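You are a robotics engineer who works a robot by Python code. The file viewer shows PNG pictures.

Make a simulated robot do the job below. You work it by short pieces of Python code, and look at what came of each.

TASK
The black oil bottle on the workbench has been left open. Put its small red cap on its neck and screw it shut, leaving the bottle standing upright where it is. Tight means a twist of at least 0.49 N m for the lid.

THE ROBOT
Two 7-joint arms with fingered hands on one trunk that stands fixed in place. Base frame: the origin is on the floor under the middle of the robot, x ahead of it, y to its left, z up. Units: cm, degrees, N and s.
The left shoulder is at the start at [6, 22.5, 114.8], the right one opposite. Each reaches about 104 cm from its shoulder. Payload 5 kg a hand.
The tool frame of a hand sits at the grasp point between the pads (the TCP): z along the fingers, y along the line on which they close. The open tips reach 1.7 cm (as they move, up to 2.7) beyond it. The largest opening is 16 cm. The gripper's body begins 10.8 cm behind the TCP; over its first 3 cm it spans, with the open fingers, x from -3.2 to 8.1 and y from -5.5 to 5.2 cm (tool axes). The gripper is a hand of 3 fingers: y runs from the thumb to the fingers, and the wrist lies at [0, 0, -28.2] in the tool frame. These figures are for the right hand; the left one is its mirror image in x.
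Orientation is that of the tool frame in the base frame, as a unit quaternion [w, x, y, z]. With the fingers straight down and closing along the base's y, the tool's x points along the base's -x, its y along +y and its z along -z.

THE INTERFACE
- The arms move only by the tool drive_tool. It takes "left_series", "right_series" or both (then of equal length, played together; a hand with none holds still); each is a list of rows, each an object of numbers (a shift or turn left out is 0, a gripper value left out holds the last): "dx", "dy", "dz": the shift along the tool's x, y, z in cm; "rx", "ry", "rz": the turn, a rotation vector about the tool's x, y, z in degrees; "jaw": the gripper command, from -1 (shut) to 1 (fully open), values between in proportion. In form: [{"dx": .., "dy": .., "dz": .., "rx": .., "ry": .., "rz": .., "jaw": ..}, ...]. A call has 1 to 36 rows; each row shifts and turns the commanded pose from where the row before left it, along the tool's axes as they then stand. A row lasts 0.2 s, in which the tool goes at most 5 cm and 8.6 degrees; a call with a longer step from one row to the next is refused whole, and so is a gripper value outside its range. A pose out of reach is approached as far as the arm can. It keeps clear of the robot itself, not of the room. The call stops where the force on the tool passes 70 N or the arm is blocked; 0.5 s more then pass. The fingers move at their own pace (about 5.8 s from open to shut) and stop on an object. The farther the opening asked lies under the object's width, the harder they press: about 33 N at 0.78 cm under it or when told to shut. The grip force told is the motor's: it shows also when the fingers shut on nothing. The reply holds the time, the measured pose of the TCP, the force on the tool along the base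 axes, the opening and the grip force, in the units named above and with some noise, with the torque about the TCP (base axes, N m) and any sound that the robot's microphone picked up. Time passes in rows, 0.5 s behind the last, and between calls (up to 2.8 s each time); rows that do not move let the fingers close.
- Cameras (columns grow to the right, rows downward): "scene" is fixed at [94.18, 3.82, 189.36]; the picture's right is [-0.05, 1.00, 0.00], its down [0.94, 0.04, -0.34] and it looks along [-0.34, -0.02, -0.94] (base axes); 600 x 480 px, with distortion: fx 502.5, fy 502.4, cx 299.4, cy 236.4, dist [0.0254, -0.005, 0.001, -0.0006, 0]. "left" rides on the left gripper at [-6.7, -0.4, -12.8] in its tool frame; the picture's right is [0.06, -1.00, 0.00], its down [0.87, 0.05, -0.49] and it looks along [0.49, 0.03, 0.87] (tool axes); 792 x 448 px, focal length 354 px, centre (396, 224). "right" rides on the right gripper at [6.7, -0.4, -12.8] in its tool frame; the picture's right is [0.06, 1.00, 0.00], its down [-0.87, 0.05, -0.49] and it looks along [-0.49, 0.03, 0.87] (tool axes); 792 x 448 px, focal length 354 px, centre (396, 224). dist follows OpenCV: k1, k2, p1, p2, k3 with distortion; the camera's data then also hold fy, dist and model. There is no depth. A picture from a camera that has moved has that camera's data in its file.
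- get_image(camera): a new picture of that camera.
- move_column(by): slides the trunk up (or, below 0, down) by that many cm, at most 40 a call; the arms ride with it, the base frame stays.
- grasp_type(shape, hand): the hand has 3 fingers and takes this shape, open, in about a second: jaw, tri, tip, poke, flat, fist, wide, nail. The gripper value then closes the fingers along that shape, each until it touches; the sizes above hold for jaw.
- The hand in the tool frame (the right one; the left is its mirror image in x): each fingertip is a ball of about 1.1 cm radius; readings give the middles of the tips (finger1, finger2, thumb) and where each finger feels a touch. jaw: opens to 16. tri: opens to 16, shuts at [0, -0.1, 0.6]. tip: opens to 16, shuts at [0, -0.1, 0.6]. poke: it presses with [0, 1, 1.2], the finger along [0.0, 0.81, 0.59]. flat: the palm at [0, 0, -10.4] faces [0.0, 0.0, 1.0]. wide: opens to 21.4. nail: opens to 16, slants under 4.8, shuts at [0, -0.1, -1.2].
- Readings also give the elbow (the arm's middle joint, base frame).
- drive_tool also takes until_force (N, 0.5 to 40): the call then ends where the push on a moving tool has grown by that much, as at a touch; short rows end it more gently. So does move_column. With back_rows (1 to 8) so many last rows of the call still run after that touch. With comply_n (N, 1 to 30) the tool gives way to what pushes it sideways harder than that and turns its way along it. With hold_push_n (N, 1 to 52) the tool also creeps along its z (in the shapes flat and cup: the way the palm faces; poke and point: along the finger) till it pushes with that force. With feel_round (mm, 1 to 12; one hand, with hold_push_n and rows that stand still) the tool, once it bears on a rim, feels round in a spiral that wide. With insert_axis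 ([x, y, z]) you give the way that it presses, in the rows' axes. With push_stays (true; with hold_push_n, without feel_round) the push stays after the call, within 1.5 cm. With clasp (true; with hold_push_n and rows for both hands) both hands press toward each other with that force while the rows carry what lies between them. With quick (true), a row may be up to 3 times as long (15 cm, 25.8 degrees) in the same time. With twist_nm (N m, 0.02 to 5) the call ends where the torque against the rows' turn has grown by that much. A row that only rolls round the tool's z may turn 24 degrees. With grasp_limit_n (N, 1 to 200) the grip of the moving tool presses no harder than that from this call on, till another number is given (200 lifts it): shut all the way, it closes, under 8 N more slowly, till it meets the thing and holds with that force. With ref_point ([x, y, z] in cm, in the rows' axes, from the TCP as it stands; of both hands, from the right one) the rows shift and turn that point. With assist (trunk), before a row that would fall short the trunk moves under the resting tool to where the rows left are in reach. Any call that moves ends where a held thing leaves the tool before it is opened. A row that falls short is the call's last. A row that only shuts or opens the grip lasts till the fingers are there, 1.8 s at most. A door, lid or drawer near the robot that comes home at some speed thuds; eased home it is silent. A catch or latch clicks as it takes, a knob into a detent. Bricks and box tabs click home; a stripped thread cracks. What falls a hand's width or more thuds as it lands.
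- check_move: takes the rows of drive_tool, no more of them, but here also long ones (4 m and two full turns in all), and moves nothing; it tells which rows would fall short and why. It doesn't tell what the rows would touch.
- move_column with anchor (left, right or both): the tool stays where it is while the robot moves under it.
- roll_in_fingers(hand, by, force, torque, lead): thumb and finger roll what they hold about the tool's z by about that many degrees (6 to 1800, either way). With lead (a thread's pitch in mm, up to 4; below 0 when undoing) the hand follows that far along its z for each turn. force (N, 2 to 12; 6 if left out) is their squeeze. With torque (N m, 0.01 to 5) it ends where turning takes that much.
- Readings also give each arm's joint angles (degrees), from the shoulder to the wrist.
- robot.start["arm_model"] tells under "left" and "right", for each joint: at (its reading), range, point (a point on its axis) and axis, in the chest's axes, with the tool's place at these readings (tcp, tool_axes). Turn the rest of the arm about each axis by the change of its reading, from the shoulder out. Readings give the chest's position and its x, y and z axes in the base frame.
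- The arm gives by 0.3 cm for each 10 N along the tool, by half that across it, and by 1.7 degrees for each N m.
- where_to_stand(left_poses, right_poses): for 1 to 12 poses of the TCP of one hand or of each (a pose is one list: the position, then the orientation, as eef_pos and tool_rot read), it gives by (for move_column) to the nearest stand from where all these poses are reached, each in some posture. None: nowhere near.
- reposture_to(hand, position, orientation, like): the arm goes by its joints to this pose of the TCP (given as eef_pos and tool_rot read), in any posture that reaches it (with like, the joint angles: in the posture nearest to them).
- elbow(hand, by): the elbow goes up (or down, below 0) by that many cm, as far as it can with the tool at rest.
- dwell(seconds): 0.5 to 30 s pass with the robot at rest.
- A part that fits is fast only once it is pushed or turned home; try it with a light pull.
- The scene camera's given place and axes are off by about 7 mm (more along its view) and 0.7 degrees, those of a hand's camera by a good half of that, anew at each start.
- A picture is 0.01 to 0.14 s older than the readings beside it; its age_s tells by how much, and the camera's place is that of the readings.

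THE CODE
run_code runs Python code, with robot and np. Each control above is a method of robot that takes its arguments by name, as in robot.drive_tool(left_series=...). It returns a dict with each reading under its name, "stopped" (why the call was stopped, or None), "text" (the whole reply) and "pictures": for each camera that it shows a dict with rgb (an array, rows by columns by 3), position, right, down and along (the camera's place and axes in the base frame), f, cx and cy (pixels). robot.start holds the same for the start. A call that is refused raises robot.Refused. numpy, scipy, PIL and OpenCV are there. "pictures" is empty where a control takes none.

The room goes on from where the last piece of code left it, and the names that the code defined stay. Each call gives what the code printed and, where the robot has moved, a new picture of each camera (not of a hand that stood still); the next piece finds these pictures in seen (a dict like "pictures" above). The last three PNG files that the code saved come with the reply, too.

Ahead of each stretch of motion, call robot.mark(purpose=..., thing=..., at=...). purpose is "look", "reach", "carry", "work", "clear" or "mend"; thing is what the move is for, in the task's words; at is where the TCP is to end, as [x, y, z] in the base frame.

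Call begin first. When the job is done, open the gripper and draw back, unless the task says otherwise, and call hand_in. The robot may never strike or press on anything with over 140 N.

Request:
begin()

```text
The code runs in /workdir/runs/start0.
time_s: 0.0
left_eef_pos: [50.43, 17.02, 124.42]
left_tool_rot: [-0.001, 0.001, 1.0, 0.0]
left_wrist_force: [0.1, 0.0, -0.1]
left_moment: [0.01, -0.03, 0.02]
left_finger_gap: 16.01
left_grasp_force: 0.0
left_shape: jaw
left_fingertips: [[-1.55, 9.08, 0.63], [1.5, 9.13, 0.57], [0.02, -9.2, 0.46]]
left_joint angles: [-24.1, 12.7, -2.5, 91.1, -49.6, 101.5, 83.3]
left_elbow: [17.65, 31.19, 152.64]
right_eef_pos: [49.04, -20.72, 126.19]
right_tool_rot: [-0.001, 0.001, 1.0, 0.0]
right_wrist_force: [0.6, 0.1, 0.1]
right_moment: [-0.01, -0.04, -0.02]
right_finger_gap: 15.99
right_grasp_force: 0.0
right_shape: jaw
right_fingertips: [[1.49, 9.01, 0.7], [-1.48, 8.96, 0.67], [-0.03, -9.24, 0.48]]
right_joint angles: [-16.1, 9.1, 4.0, 91.3, -52.6, 105.2, -100.8]
right_elbow: [15.71, -32.92, 152.64]
trunk travel left (down, up): [-53.6, 5.4]
chest position: [0.04, -0.17, 114.89]
chest axes: [[1.0, -0.0002, -0.0001], [0.0002, 1.0, 0.0], [0.0001, 0.0, 1.0]]
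at 0 s; pictures: scene, right, left
```

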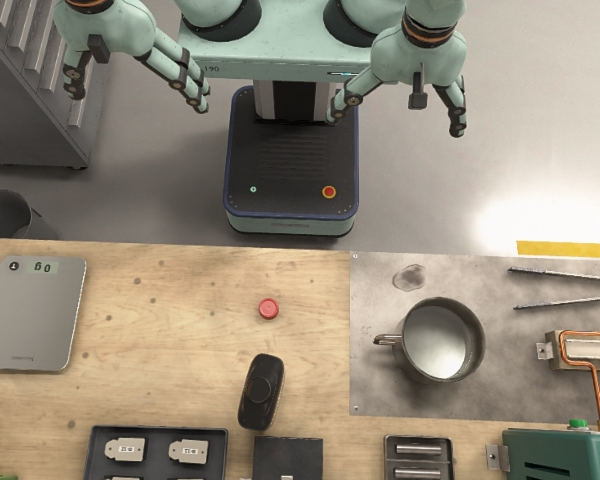

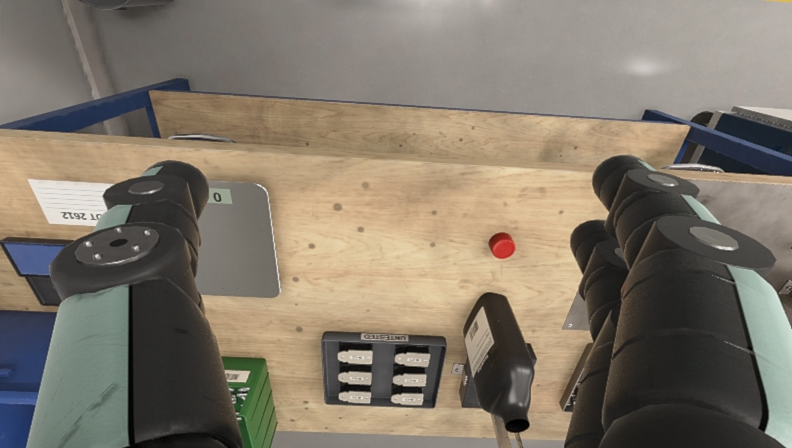

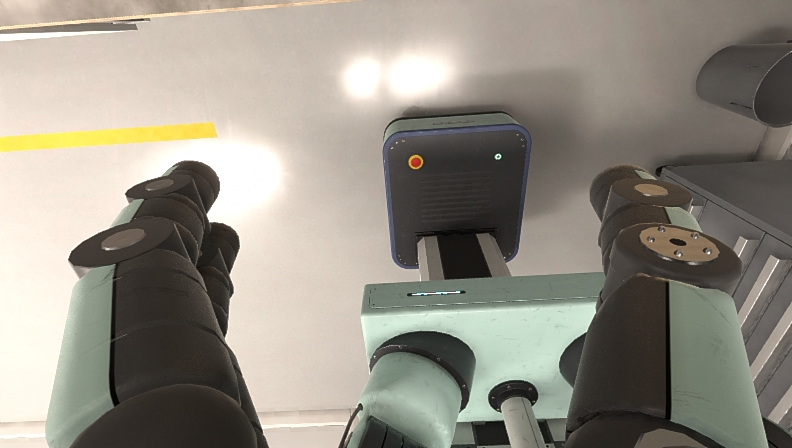

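```python
from PIL import Image
import json
S=robot.start
print(S.keys())
for c,p in S['pictures'].items():
    print(c,{k:v for k,v in p.items() if k!='rgb'})
print(json.dumps(S['arm_model']))
def crop(p,box,s,name):
    im=Image.fromarray(p['rgb']).crop(box); im=im.resize((im.width*s,im.height*s),Image.BICUBIC); im.save(name)
crop(S['pictures']['scene'],(210,280,330,450),6,'a.png')
crop(S['pictures']['right'],(430,220,570,448),5,'b.png')
```

```text
dict_keys(['stopped', 'text', 'time_s', 'left_eef_pos', 'left_tool_rot', 'left_wrist_force', 'left_moment', 'left_finger_gap', 'left_grasp_force', 'left_shape', 'left_fingertips', 'left_joint angles', 'left_elbow', 'right_eef_pos', 'right_tool_rot', 'right_wrist_force', 'right_moment', 'right_finger_gap', 'right_grasp_force', 'right_shape', 'right_fingertips', 'right_joint angles', 'right_elbow', 'trunk travel left (down, up)', 'chest position', 'chest axes', 'pictures', 'arm_model'])
scene {'position': array([ 94.18,   3.82, 189.36]), 'right': array([-0.0456,  0.999 ,  0.    ]), 'down': array([ 0.9379,  0.0428, -0.3442]), 'along': array([-0.3439, -0.0157, -0.9389]), 'f': 502.5, 'cx': 299.4, 'cy': 236.4, 'fy': 502.4, 'dist': array([ 0.0254, -0.005 ,  0.001 , -0.0006,  0.    ]), 'model': 'radial', 'age_s': 0.09}
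right {'position': array([ 42.28, -21.11, 138.87]), 'right': array([-0.0613,  0.9981,  0.0011]), 'down': array([0.8687, 0.0528, 0.4924]), 'along': array([ 0.4914,  0.0312, -0.8703]), 'f': 353.9, 'cx': 396.0, 'cy': 224.0, 'age_s': 0.106}
left {'position': array([ 57.1 ,  16.81, 137.14]), 'right': array([-6.20e-02, -9.98e-01, -3.00e-04]), 'down': array([-0.869 ,  0.0539,  0.492 ]), 'along': array([-0.491 ,  0.0308, -0.8706]), 'f': 353.9, 'cx': 396.0, 'cy': 224.0, 'age_s': 0.095}
{"left": {"at": [-24.07, 12.68, -2.46, 91.09, -49.6, 101.46, 83.29], "range": [[-129.0, 129.0], [-84.0, 118.0], [-147.0, 147.0], [2.0, 147.0], [-164.0, 164.0], [-164.0, 164.0], [-172.0, 172.0]], "point": [[5.99, 16.63, -16.03], [5.99, 22.48, 0.01], [8.41, 25.5, 11.42], [17.57, 30.94, 37.73], [28.63, 27.17, 40.26], [50.34, 17.16, 37.83], [50.34, 17.16, 30.83]], "axis": [[-0.0001, 0.3429, 0.9394], [0.4079, 0.8577, -0.3131], [-0.2004, -0.2504, -0.9472], [0.3694, 0.8761, -0.3098], [-0.9034, 0.4166, 0.1012], [-0.101, 0.86, 0.5001], [0.0, 0.0001, 1.0]], "slides": [false, false, false, false, false, false, false], "tcp": [50.34, 17.16, 9.66], "tool_axes": [[-1.0, 0.0001, 0.0], [0.0001, 1.0, 0.0], [0.0, -0.0001, -1.0]]}, "right": {"at": [-16.09, 9.07, 3.96, 91.3, -52.62, 105.24, -100.84], "range": [[-129.0, 129.0], [-84.0, 118.0], [-147.0, 147.0], [2.0, 147.0], [-164.0, 164.0], [-164.0, 164.0], [-172.0, 172.0]], "point": [[5.99, -16.63, -16.03], [5.99, -22.48, 0.01], [7.82, -26.07, 11.37], [15.68, -32.98, 37.75], [26.8, -29.82, 40.82], [48.99, -20.7, 39.55], [48.99, -20.7, 32.55]], "axis": [[0.0001, 0.3429, -0.9394], [-0.2772, 0.9026, 0.3295], [0.1514, -0.2976, 0.9426], [-0.3421, 0.8789, 0.3324], [0.9237, 0.3794, -0.0527], [0.1635, 0.8507, -0.4995], [0.0001, 0.0007, -1.0]], "slides": [false, false, false,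 false, false, false, false], "tcp": [48.99, -20.68, 11.38], "tool_axes": [[-1.0, 0.0007, -0.0001], [0.0007, 1.0, 0.0007], [0.0001, 0.0007, -1.0]]}}
at 0 s; pictures: a.png, b.png
```

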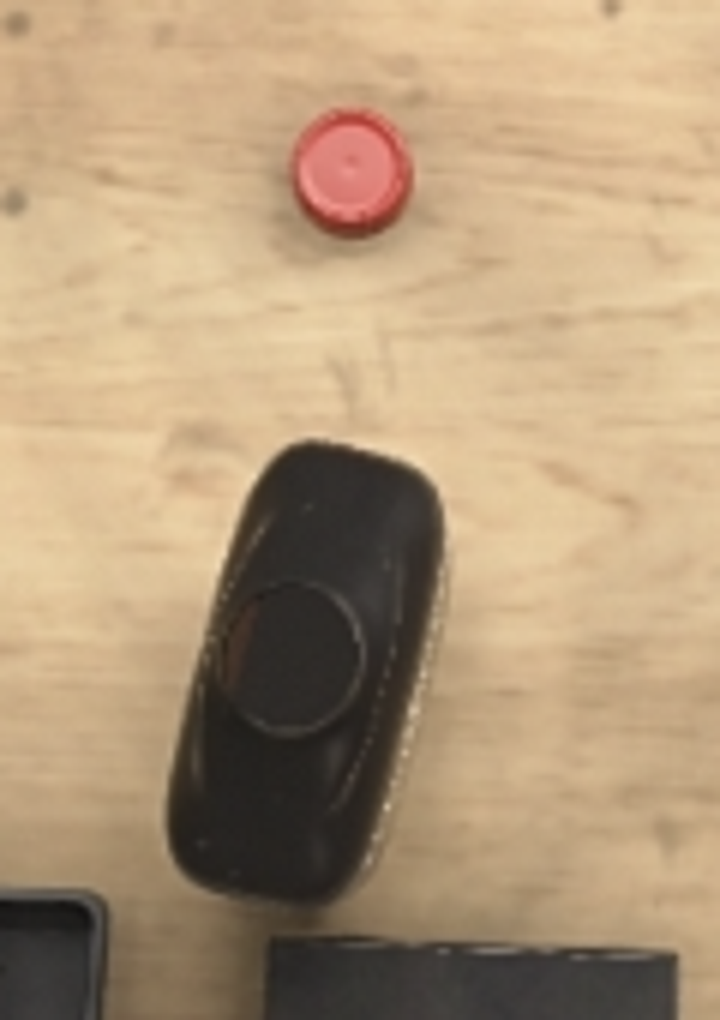

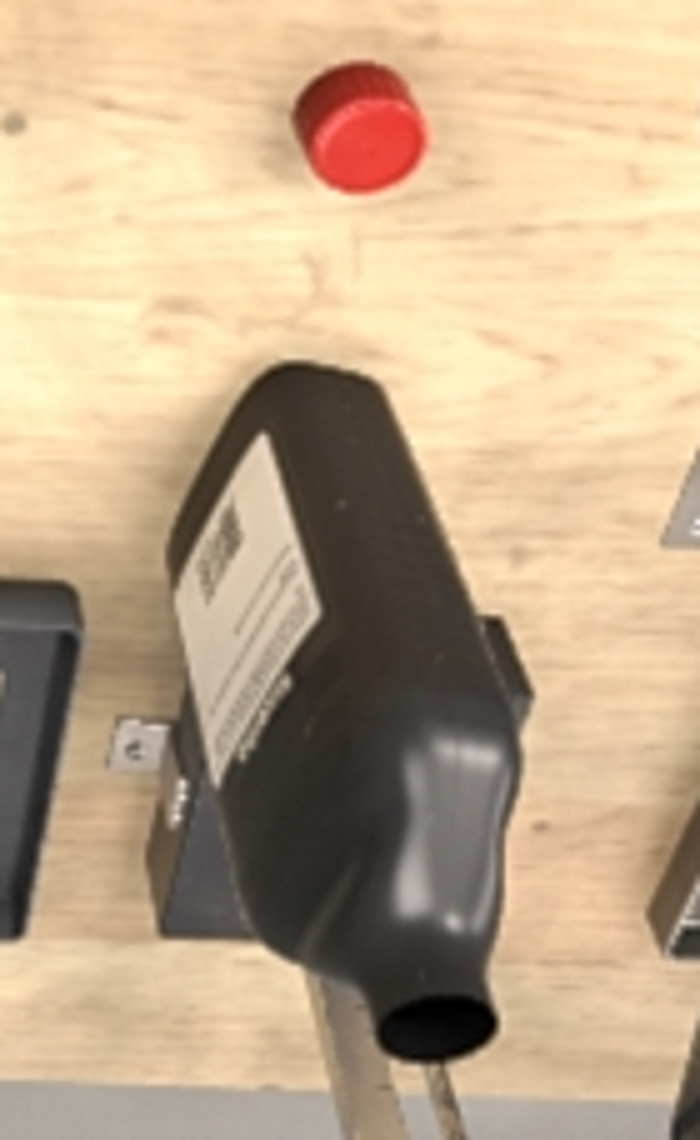

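```python
import cv2
from scipy.spatial.transform import Rotation as R
from scipy.optimize import least_squares
def ray(p,u,v):
    if 'dist' in p:
        K=np.array([[p['f'],0,p['cx']],[0,p['fy'],p['cy']],[0,0,1]])
        x,y=cv2.undistortPoints(np.array([[[u,v]]],float),K,np.array(p['dist']))[0,0]
    else: x,y=(u-p['cx'])/p['f'],(v-p['cy'])/p['f']
    d=np.array(p['right'])*x+np.array(p['down'])*y+np.array(p['along'])
    return np.array(p['position'],float),d/np.linalg.norm(d)
def proj(p,P):
    P=np.atleast_2d(P)-np.array(p['position'])
    z=P@np.array(p['along']);x=P@np.array(p['right'])/z;y=P@np.array(p['down'])/z
    if 'dist' in p:
        k1,k2,p1,p2,k3=p['dist'];r2=x*x+y*y;s=1+k1*r2+k2*r2**2
        x,y=x*s+2*p1*x*y+p2*(r2+2*x*x),y*s+p1*(r2+2*y*y)+2*p2*x*y
    return np.c_[p['cx']+p['f']*x,p['cy']+p.get('fy',p['f'])*y]
def tri(*rs):
    A=np.zeros((3,3));b=np.zeros(3)
    for o,d in rs:
        M=np.eye(3)-np.outer(d,d);A+=M;b+=M@o
    P=np.linalg.solve(A,b)
    return P,[round(float(np.linalg.norm(np.cross(P-o,d))),2) for o,d in rs]
def onz(p,u,v,z):
    o,d=ray(p,u,v);return o+d*(z-o[2])/d[2]
sc=S['pictures']['scene'];rc=S['pictures']['right']
def A(u,v):return (210+(u+.5)/6-.5,280+(v+.5)/6-.5)
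def B(u,v):return (430+(u+.5)/5-.5,220+(v+.5)/5-.5)
print('cap top',tri(ray(sc,*A(351,166)),ray(rc,*B(366,144))))
print('neck',tri(ray(sc,*A(289,658)),ray(rc,*B(437,1028))))
for n,a,b in [('knot',(139,281),(337.5,207)),('knot2',(155,298),(361,229)),('k3',(109,316),(311,246)),('k4',(71,424),(299,329)),('k5',(212,313.5),(432.5,244.3)),('k6',(167.5,264),(366,185)),('sheet corner',(349.5,415),(563,329))]:
    print(n,tri(ray(sc,*a),ray(rc,*b)))
crop(sc,(0,230,600,480),3,'a.png')
crop(rc,(200,130,660,448),3,'b.png')
```

```text
cap top (array([73.02042972, -2.64372591, 91.20187769]), [0.78, 0.78])
neck (array([ 89.66963184,  -2.04879173, 110.07810913]), [0.66, 0.66])
knot (array([ 68.42469247, -29.58806704,  88.61881084]), [0.84, 0.84])
knot2 (array([ 71.92667469, -25.69519817,  89.16921657]), [0.78, 0.78])
k3 (array([ 75.97732814, -34.24428609,  88.85183706]), [0.9, 0.9])
k4 (array([ 96.2978723 , -37.88289734,  88.19785476]), [0.88, 0.88])
k5 (array([ 74.37510623, -13.80557137,  88.98917245]), [0.91, 0.91])
k6 (array([ 64.42612479, -24.78506162,  88.16877171]), [0.45, 0.45])
sheet corner (array([92.21297019, 13.83156033, 89.04004263]), [0.79, 0.79])
at 0 s; pictures: a.png, b.png
```

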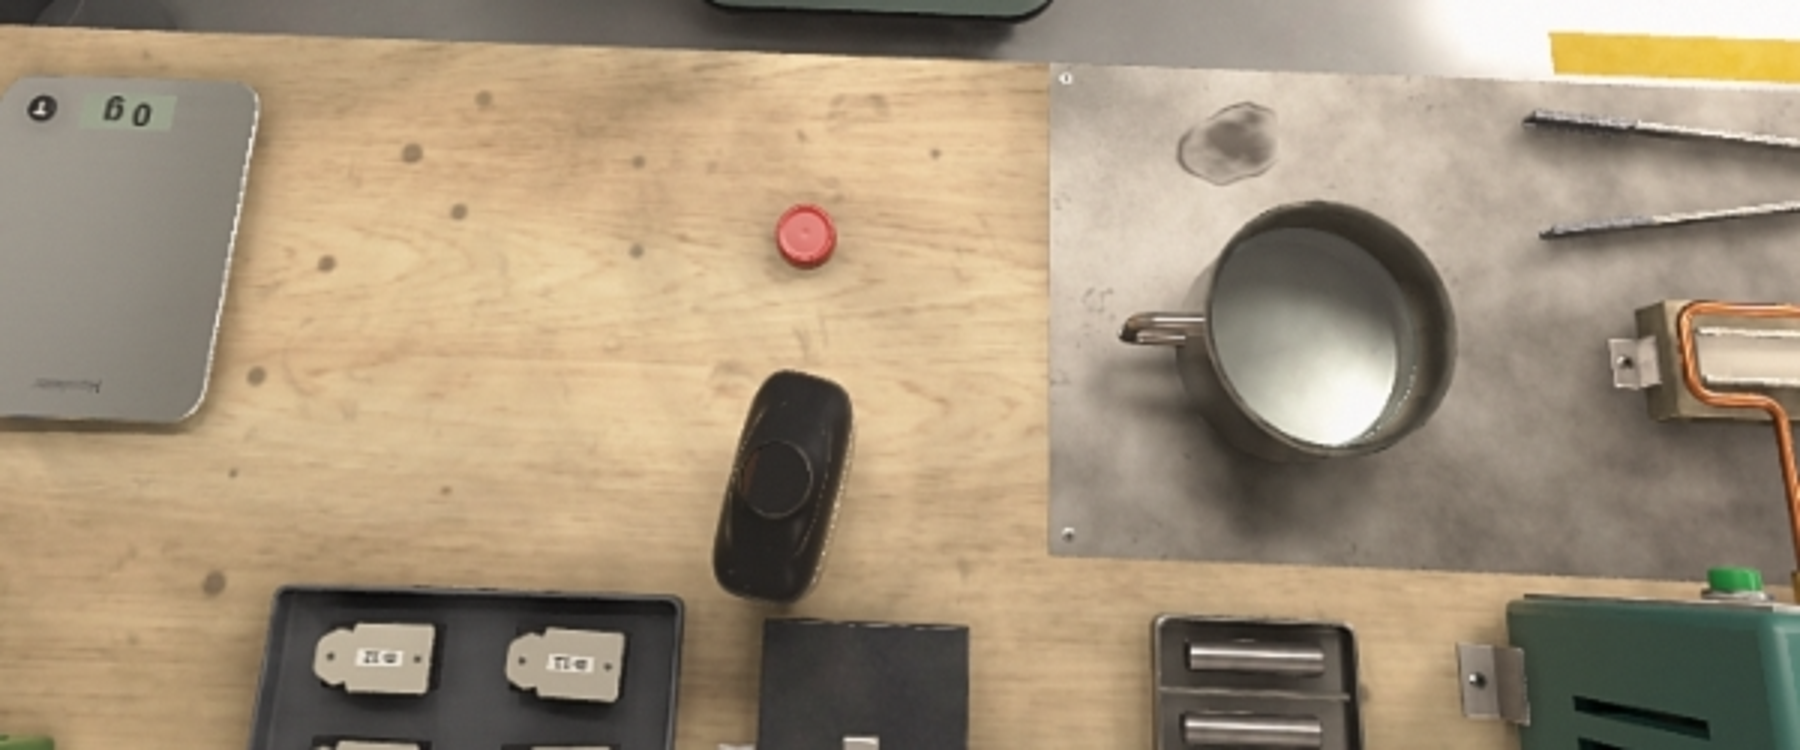

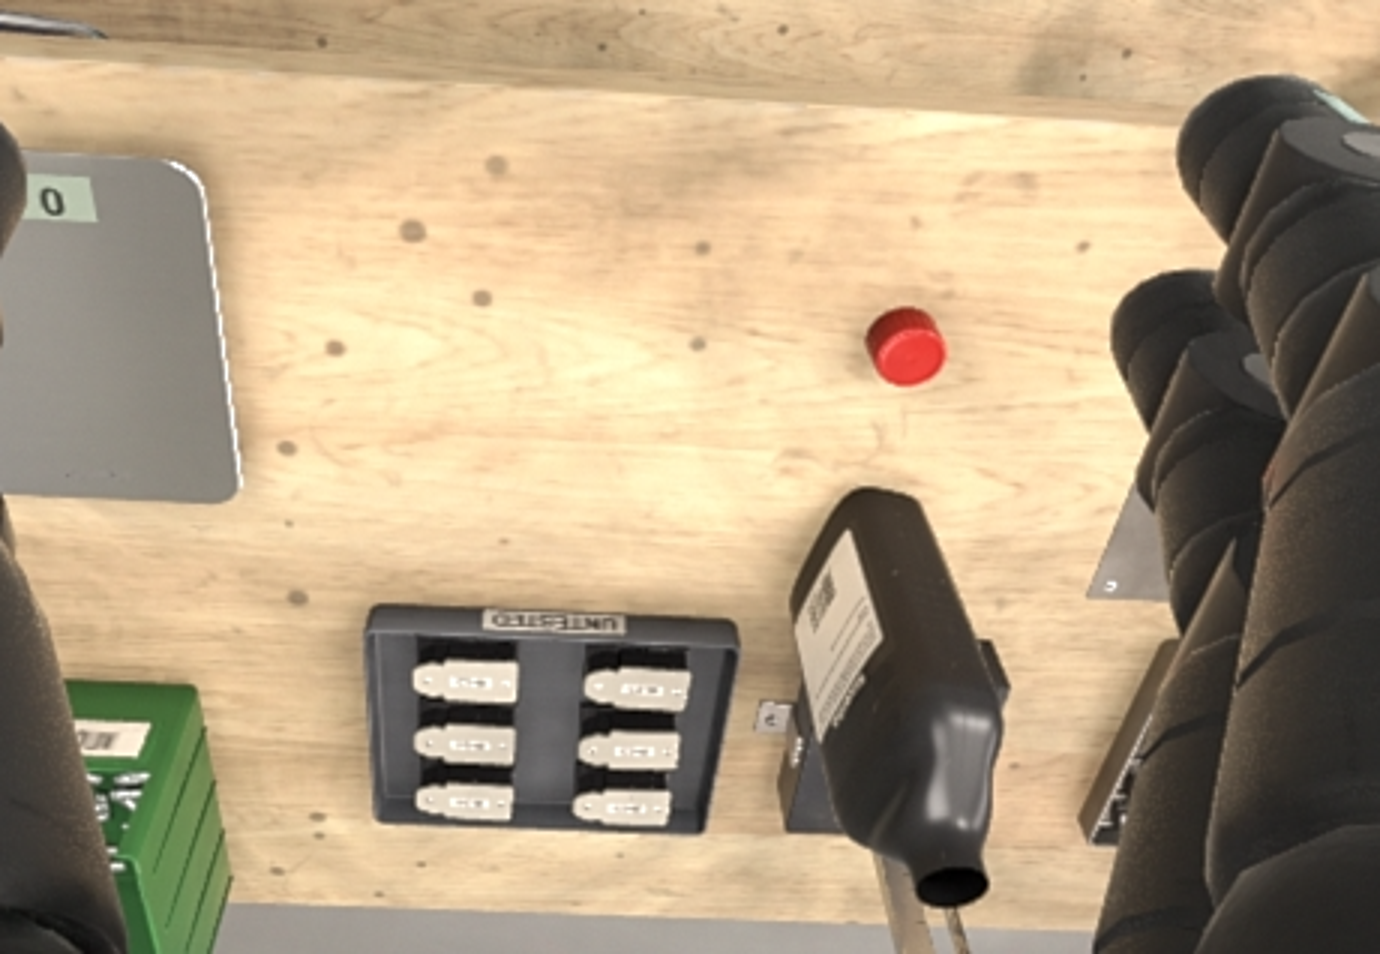

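```python
import pickle
def q2R(q): return R.from_quat([q[1],q[2],q[3],q[0]])
def R2q(r):
    x,y,z,w=r.as_quat(); return [float(w),float(x),float(y),float(z)]
DOWN=R.from_matrix(np.diag([-1.,1,-1]))
def ori(psi,th,roll=0):
    return R.from_euler('z',psi,degrees=True)*R.from_euler('y',-th,degrees=True)*DOWN*R.from_euler('z',roll,degrees=True)
print(ori(0,50).as_matrix().round(2))
for th in (0,20,30,40,50):
    for psi in (14,) if th<30 else (-45,-35,-20,14,45,60,70):
        r=robot.where_to_stand(right_poses=[[89.7,-2,112]+R2q(ori(psi,th))])
        print(th,psi,r['text'][:150].replace('\n',' | '))
def grab(cam,n=4):
    ps=[robot.get_image(camera=cam) for i in range(n)]
    p=dict(ps[-1]['pictures'][cam])
    p['rgb']=np.mean([q['pictures'][cam]['rgb'].astype(float) for q in ps],0).round().astype(np.uint8)
    for k in ('position','right','down','along'): p[k]=np.mean([q['pictures'][cam][k] for q in ps],0)
    p['reads']=[{k:v for k,v in q.items() if k!='pictures'} for q in ps]
    return p
V={}
V['s0']=grab('scene');V['r0']=grab('right');V['l0']=grab('left')
print(V['r0']['reads'][-1])
crop(V['s0'],(40,0,500,160),3,'a.png')
crop(V['r0'],(0,0,792,448),2,'b.png')
```

```text
[[-0.64  0.    0.77]
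 [ 0.    1.    0.  ]
 [-0.77  0.   -0.64]]
0 14 by: None
20 14 by: None
30 -45 by: None
30 -35 by: None
30 -20 by: None
30 14 by: None
30 45 by: None
30 60 by: None
30 70 by: None
40 -45 by: None
40 -35 by: None
40 -20 by: None
40 14 by: 0.0
40 45 by: None
40 60 by: None
40 70 by: None
50 -45 by: None
50 -35 by: None
50 -20 by: 0.0
50 14 by: 0.0
50 45 by: 0.0
50 60 by: None
50 70 by: None
{'stopped': None, 'text': 'taken', 'taken': ''}
at 0 s; pictures: scene, a.png, b.png
```

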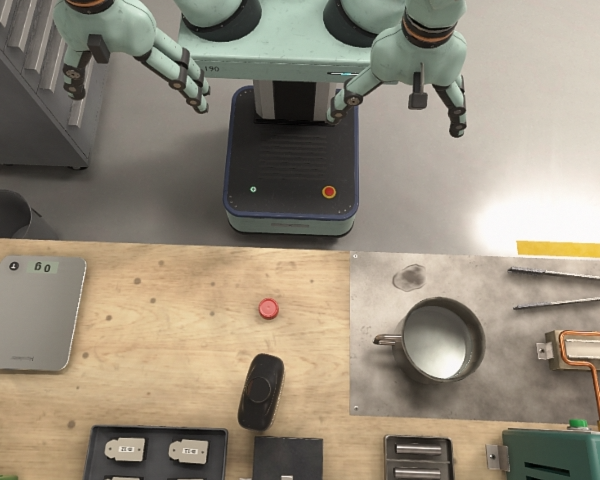

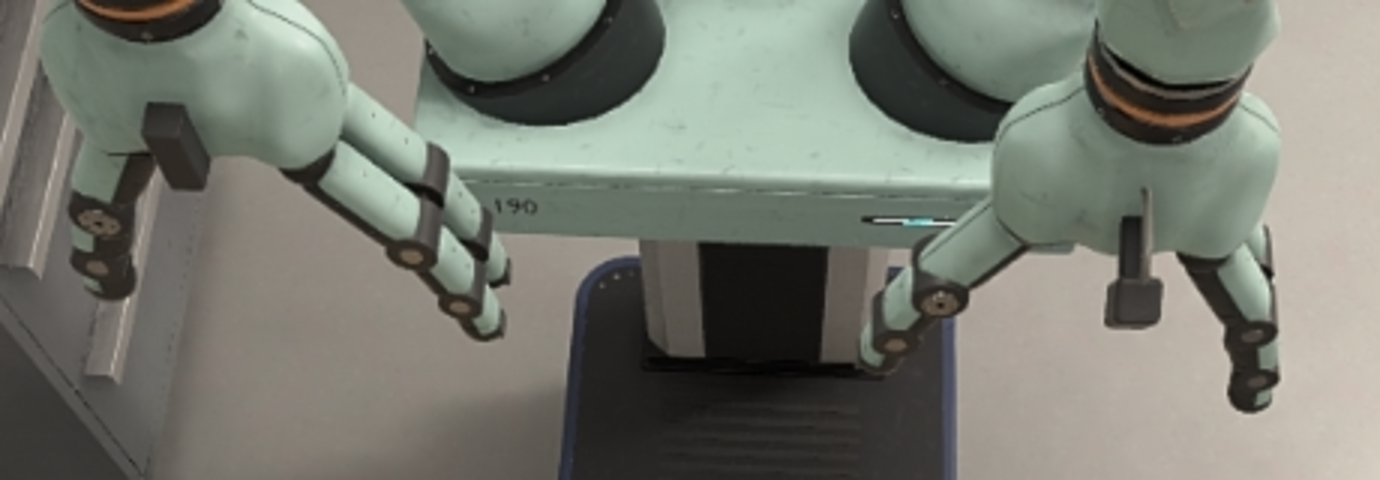

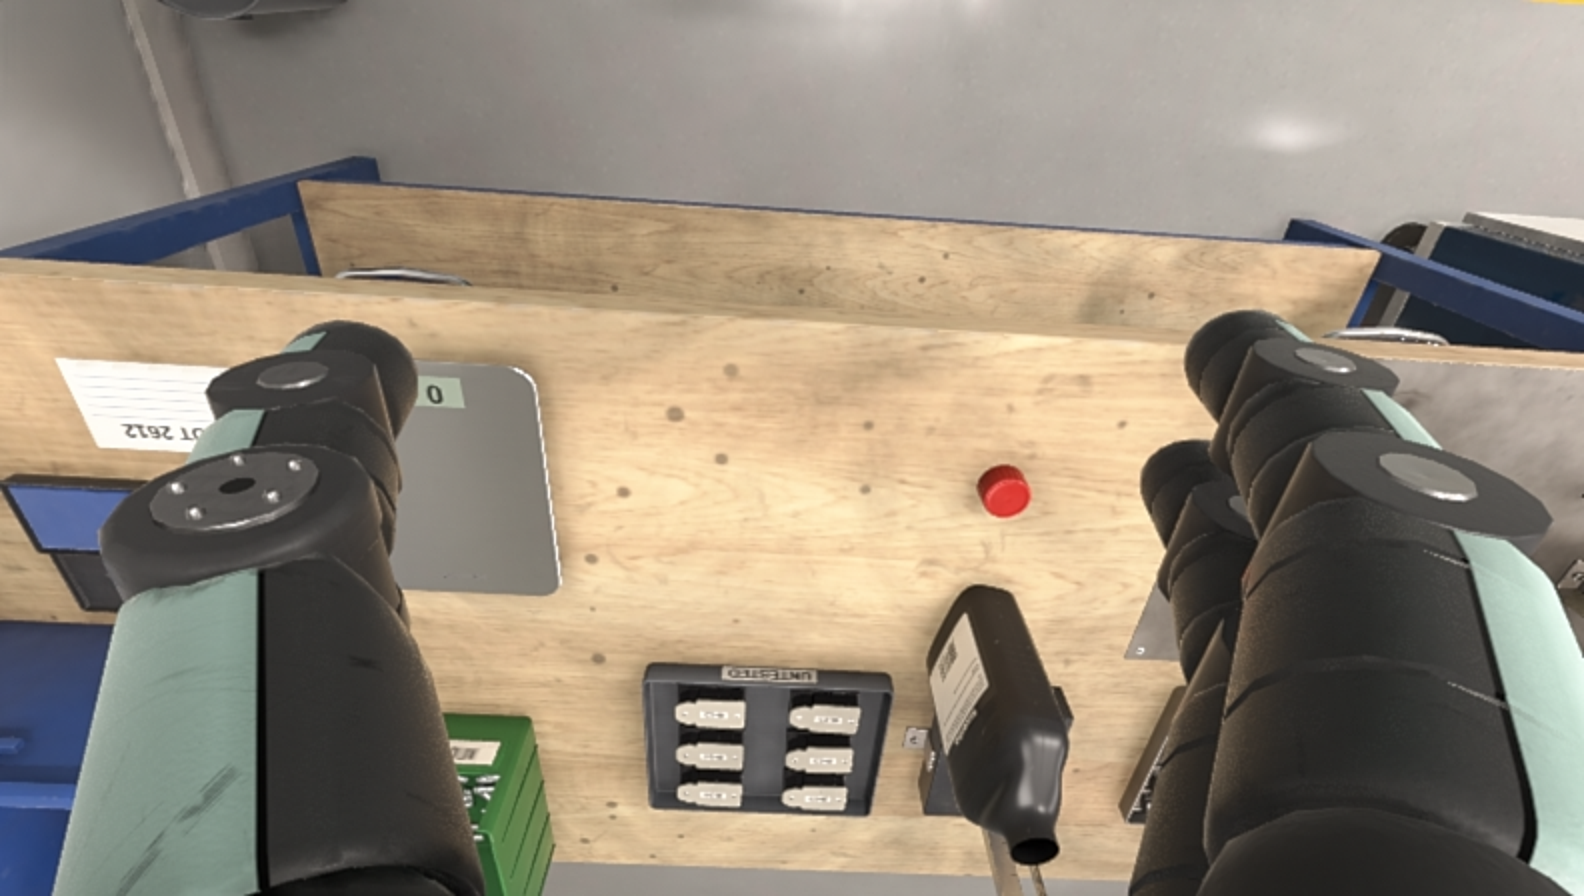

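```python
from scipy.spatial.transform import Slerp
AM=S['arm_model']
def fk(side,q):
    m=AM[side];Rr=np.eye(3);t=np.zeros(3);pts=[]
    for i in range(7):
        a=np.array(m['axis'][i]);p=np.array(m['point'][i]);pts.append(Rr@p+t)
        Ri=R.from_rotvec(a/np.linalg.norm(a)*np.radians(q[i]-m['at'][i])).as_matrix()
        t=Rr@(p-Ri@p)+t;Rr=Rr@Ri
    return Rr@np.array(m['tcp'])+t,R.from_matrix(Rr@np.array(m['tool_axes']).T),np.array(pts)
for e in (2,10,20,30,40,50,60):
    q=list(AM['right']['at']);q[3]=e;pts=fk('right',q)[2];print(e,np.linalg.norm(pts[5]-pts[1]).round(2))
def pose(r,side): return np.array(r[side+'_eef_pos'],float),q2R(r[side+'_tool_rot'])
def rows(p0,poses,jaw=None):
    out=[];p,r=p0
    for i,(p1,r1) in enumerate(poses):
        d=r.inv().apply(np.array(p1)-p);w=np.degrees((r.inv()*r1).as_rotvec())
        row=dict(zip(('dx','dy','dz','rx','ry','rz'),map(float,np.r_[d,w])))
        if jaw is not None:
            j=jaw[i] if hasattr(jaw,'__len__') else jaw
            if j is not None: row['jaw']=float(j)
        out.append(row);p,r=np.array(p1,float),r1
    return out
PR=pose(S,'right');PL=pose(S,'left')
N=np.array([89.7,-2,110.3])
for th in (30,35,40,45,50,55,60):
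    ps=[14,30,40,50,60,70,80,14,0,-10,-20,-30,-40,-50]
    poses=[(N-ori(p,th).apply([0,0,1.3]),ori(p,th)) for p in ps]
    r=robot.check_move(right_series=rows(PR,poses))
    print(th,r['text'][:900])
```

```text
2 75.62
10 75.89
20 75.71
30 74.95
40 73.63
50 71.74
60 69.32
30 right hand would fall short: row 4, 5, 6, 7, 8, 11, 12, 13, 14 (row 4: the arm is stretched; short by 0.4 cm and 10.0 degrees; no clear posture reaches the last pose from here; it does with the tool turned by [17.0, -20.0, 15.0] degrees about the base axes; with assist the robot looks for a place from which the rows are in reach)
right fingertips at the last pose, as now bent (base frame): [[95.5, 5.1, 110.2], [97.2, 3.1, 111.7], [82.3, -7.5, 111.1]]
35 right hand would fall short: row 5, 6, 7, 8, 12, 13, 14 (row 5: the arm is stretched; short by 0.3 cm and 9.0 degrees; no clear posture reaches the last pose from here; it does with the tool turned by [16.0, -19.0, 17.0] degrees about the base axes; with assist the robot looks for a place from which the rows are in reach)
right fingertips at the last pose, as now bent (base frame): [[95.6, 5.1, 110.0], [97.1, 3.2, 111.7], [82.4, -7.5, 111.0]]
40 right hand would fall short: row 6, 7, 8, 13, 14 (row 6: the arm is stretched; short by 0.3 cm and 12.0 degrees; no clear posture reaches the last pose from here; it does with the tool turned by [15.0, -18.0, 19.0] degrees about the base axes; with assist the robot looks for a place from which the rows are in reach)
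right fingertips at the last pose, as now bent (base frame): [[95.6, 5.1, 109.9], [97.1, 3.3, 111.8], [82.3, -7.4, 111.0]]
45 right hand would fall short: row 6, 7, 8, 13, 14 (row 6: joint 7 at its end (1 is at the shoulder); short by 0.1 cm and 8.0 degrees; no clear posture reaches the last pose from here; it does with the tool turned by [14.0, -16.0, 21.0] degrees about the base axes; with assist the robot looks for a place from which the rows are in reach)
right fingertips at the last pose, as now bent (base frame): [[95.6, 5.0, 109.8], [97.0, 3.4, 111.9], [82.3, -7.4, 110.9]]
50 right hand would fall short: row 6, 7, 8, 14 (row 6: joint 7 at its end (1 is at the shoulder); short by 0.1 cm and 5.0 degrees; no clear posture reaches the last pose from here; it does with the tool turned by [12.0, -15.0, 23.0] degrees about the base axes; with assist the robot looks for a place from which the rows are in reach)
right fingertips at the last pose, as now bent (base frame): [[95.6, 5.0, 109.7], [96.9, 3.5, 112.0], [82.2, -7.4, 110.9]]
55 right hand would fall short: row 6, 7, 8, 14 (row 6: joint 7 at its end (1 is at the shoulder); short by 0.1 cm and 3.0 degrees; no clear posture reaches the last pose from here; it does with the tool turned by [11.0, -13.0, 25.0] degrees about the base axes; with assist the robot looks for a place from which the rows are in reach)
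right fingertips at the last pose, as now bent (base frame): [[95.6, 4.9, 109.5], [96.7, 3.6, 112.0], [82.2, -7.3, 110.8]]
60 right hand would fall short: row 7, 8, 14 (row 7: the arm is stretched; short by 0.2 cm and 9.0 degrees; no clear posture reaches the last pose from here; it does with the tool turned by [10.0, -11.0, 26.0] degrees about the base axes; with assist the robot looks for a place from which the rows are in reach)
right fingertips at the last pose, as now bent (base frame): [[95.7, 4.9, 109.4], [96.7, 3.7, 112.0], [82.2, -7.3, 110.8]]
at 0 s; pictures: scene
```

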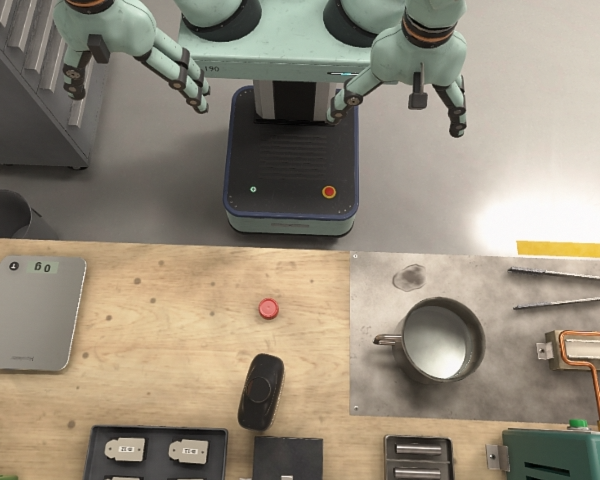

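```python
def ease(n):
    t=np.arange(1,n+1)/n
    return 0.35*t+0.65*(1-np.cos(np.pi*t))/2
def line(p0,p1,n,via=None):
    sl=Slerp([0,1],R.concatenate([p0[1],p1[1]]));out=[]
    a,b=np.array(p0[0],float),np.array(p1[0],float)
    for s in np.clip(ease(n),0,1):
        p=a+(b-a)*s if via is None else (1-s)**2*a+2*s*(1-s)*np.array(via)+s*s*b
        out.append((p,sl(s)))
    return out
def J(gap): return gap/8-1
W1=(np.array([62.,-13,106]),ori(30,35,-8))
path=line(PR,W1,13)
print(robot.check_move(right_series=rows(PR,path))['text'])
robot.mark(purpose='reach',thing='small red cap',at=[73,-2.6,91])
r=robot.grasp_type(shape='tip',hand='right');print(r['right_fingertips'])
r=robot.drive_tool(right_series=rows(PR,path,J(7.5)));print(r['text'])
CR=W1
RD={'r0':S,'r1':r}
V['r1']=grab('right');V['s1']=grab('scene')
crop(V['r1'],(0,0,792,448),2,'b.png')
```

```text
every row is in reach
right fingertips at the last pose, as now bent (base frame): [[56.0, -6.3, 103.9], [57.9, -4.7, 105.6], [67.7, -20.2, 106.4]]
[[1.49, 9.01, 0.7], [-1.48, 8.96, 0.67], [-0.03, -9.24, 0.48]]
time_s: 4.0
left_eef_pos: [50.42, 17.01, 124.42]
left_tool_rot: [-0.001, 0.001, 1.0, 0.0]
left_wrist_force: [-0.5, -0.5, -0.4]
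left_moment: [-0.01, -0.01, -0.03]
left_finger_gap: 16.01
left_grasp_force: 0.1
left_shape: jaw
left_fingertips: [[-1.55, 9.08, 0.63], [1.5, 9.13, 0.57], [0.02, -9.2, 0.46]]
left_joint angles: [-24.1, 12.7, -2.5, 91.1, -49.6, 101.4, 83.3]
left_elbow: [17.65, 31.19, 152.64]
right_eef_pos: [62.12, -12.76, 106.19]
right_tool_rot: [0.297, -0.311, 0.901, 0.059]
right_wrist_force: [-0.2, -0.3, -0.5]
right_moment: [0.0, -0.03, -0.03]
right_finger_gap: 7.5
right_grasp_force: 0.0
right_shape: tip
right_fingertips: [[1.49, 4.81, 0.58], [-1.52, 4.8, 0.59], [0.09, -4.94, 0.48]]
right_joint angles: [-2.6, 18.4, 6.8, 120.4, -34.2, 15.4, -101.0]
right_elbow: [22.4, -33.91, 150.02]
right joints allow a turn about the tool's z of: [360.0, -90.0]
trunk travel left (down, up): [-53.6, 5.4]
chest position: [0.02, -0.17, 114.89]
chest axes: [[1.0, 0.0, 0.0001], [0.0, 1.0, 0.0], [-0.0001, 0.0, 1.0]]
at 4 s; pictures: scene, right, b.png
```

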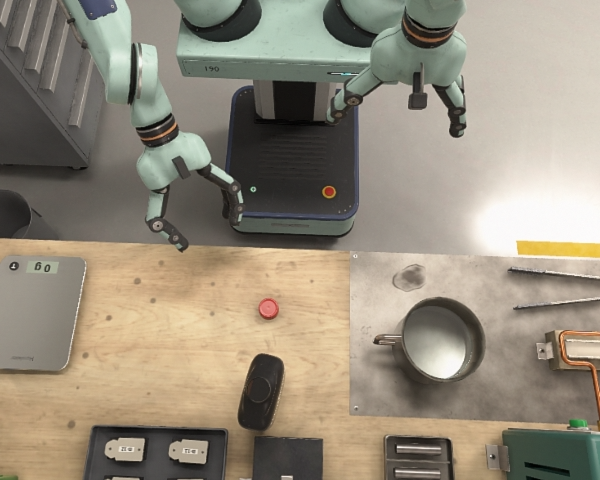

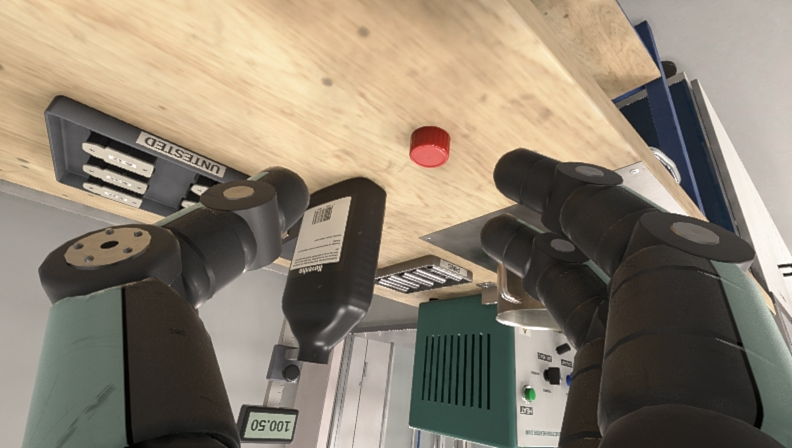

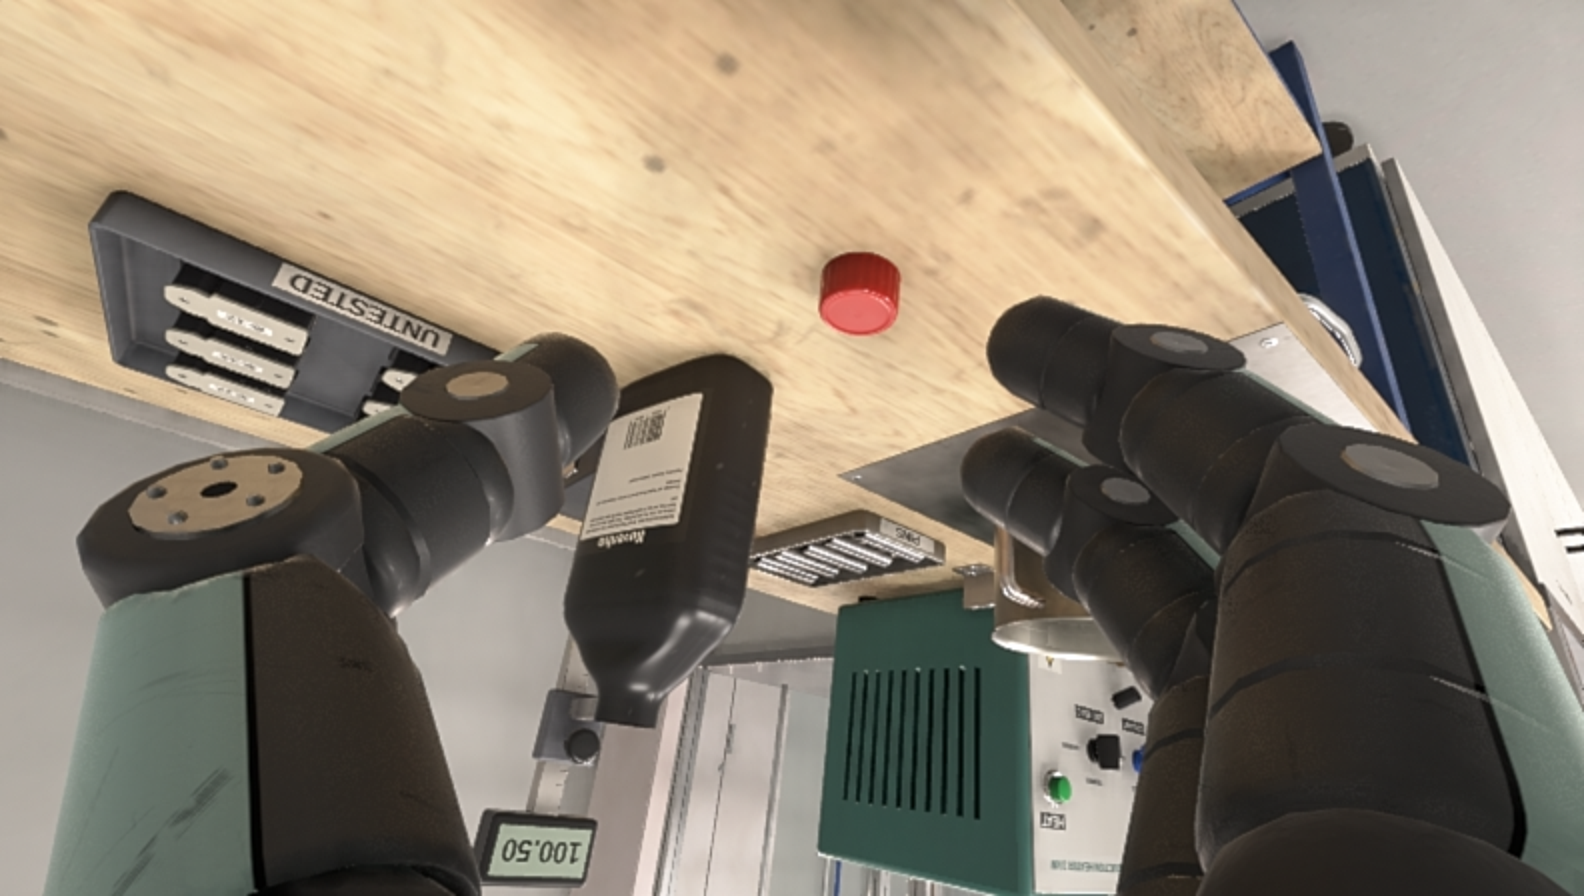

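```python
def ortho(p,z,x0=58,x1=112,y0=-45,y1=25,s=10):
    xs,ys=np.meshgrid(np.arange(x0,x1,1/s),np.arange(y0,y1,1/s),indexing='ij')
    uv=proj(p,np.c_[xs.ravel(),ys.ravel(),np.full(xs.size,z)]).reshape(xs.shape+(2,)).astype(np.float32)
    return cv2.remap(p['rgb'],uv[...,0],uv[...,1],cv2.INTER_CUBIC)
O={k:ortho(V[k],89) for k in ('s0','r0','r1')}
Image.fromarray(np.hstack([O['s0'],O['r0'],O['r1']])).save('a.png')
def tipsW(r,side):
    p,q=pose(r,side);return p+q.apply(np.array(r[side+'_fingertips']))
def sphere_outline(p,c,rad,n=90):
    o=np.array(p['position']);d=c-o;L=np.linalg.norm(d);d=d/L
    a=np.cross(d,p['down']);a/=np.linalg.norm(a);b=np.cross(d,a)
    t=np.linspace(0,2*np.pi,n,endpoint=False)
    return c-d*rad*rad/L+rad*np.sqrt(1-(rad/L)**2)*(np.outer(np.cos(t),a)+np.outer(np.sin(t),b))
def circ(c,rad,n=90,ax=None):
    t=np.linspace(0,2*np.pi,n,endpoint=False);P=rad*np.c_[np.cos(t),np.sin(t),0*t]
    if ax is not None: P=ax.apply(P)
    return np.array(c)+P
def over(p,box,s,sets,name=None,gam=1.0):
    im=Image.fromarray((255*(p['rgb']/255.)**gam).astype(np.uint8)).crop(box); im=np.array(im.resize((im.width*s,im.height*s),Image.BICUBIC))
    cols=[(0,255,0),(0,200,255),(255,255,0),(255,0,255)]
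    for i,P in enumerate(sets):
        for u,v in proj(p,P):
            cv2.circle(im,(int(round((u-box[0]+.5)*s-.5)),int(round((v-box[1]+.5)*s-.5))),1,cols[i%4],-1)
    if name: Image.fromarray(im).save(name)
    return im
Image.fromarray(np.vstack([over(V[k],(120,120,680,290),3,[sphere_outline(V[k],c,1.1) for c in tipsW(RD[k],'right')],gam=.7) for k in ('r0','r1')])).save('b.png')
over(V['r1'],(260,110,470,380),5,[],'c.png',.7)
```

```text
at 4 s; pictures: b.png, c.png
```

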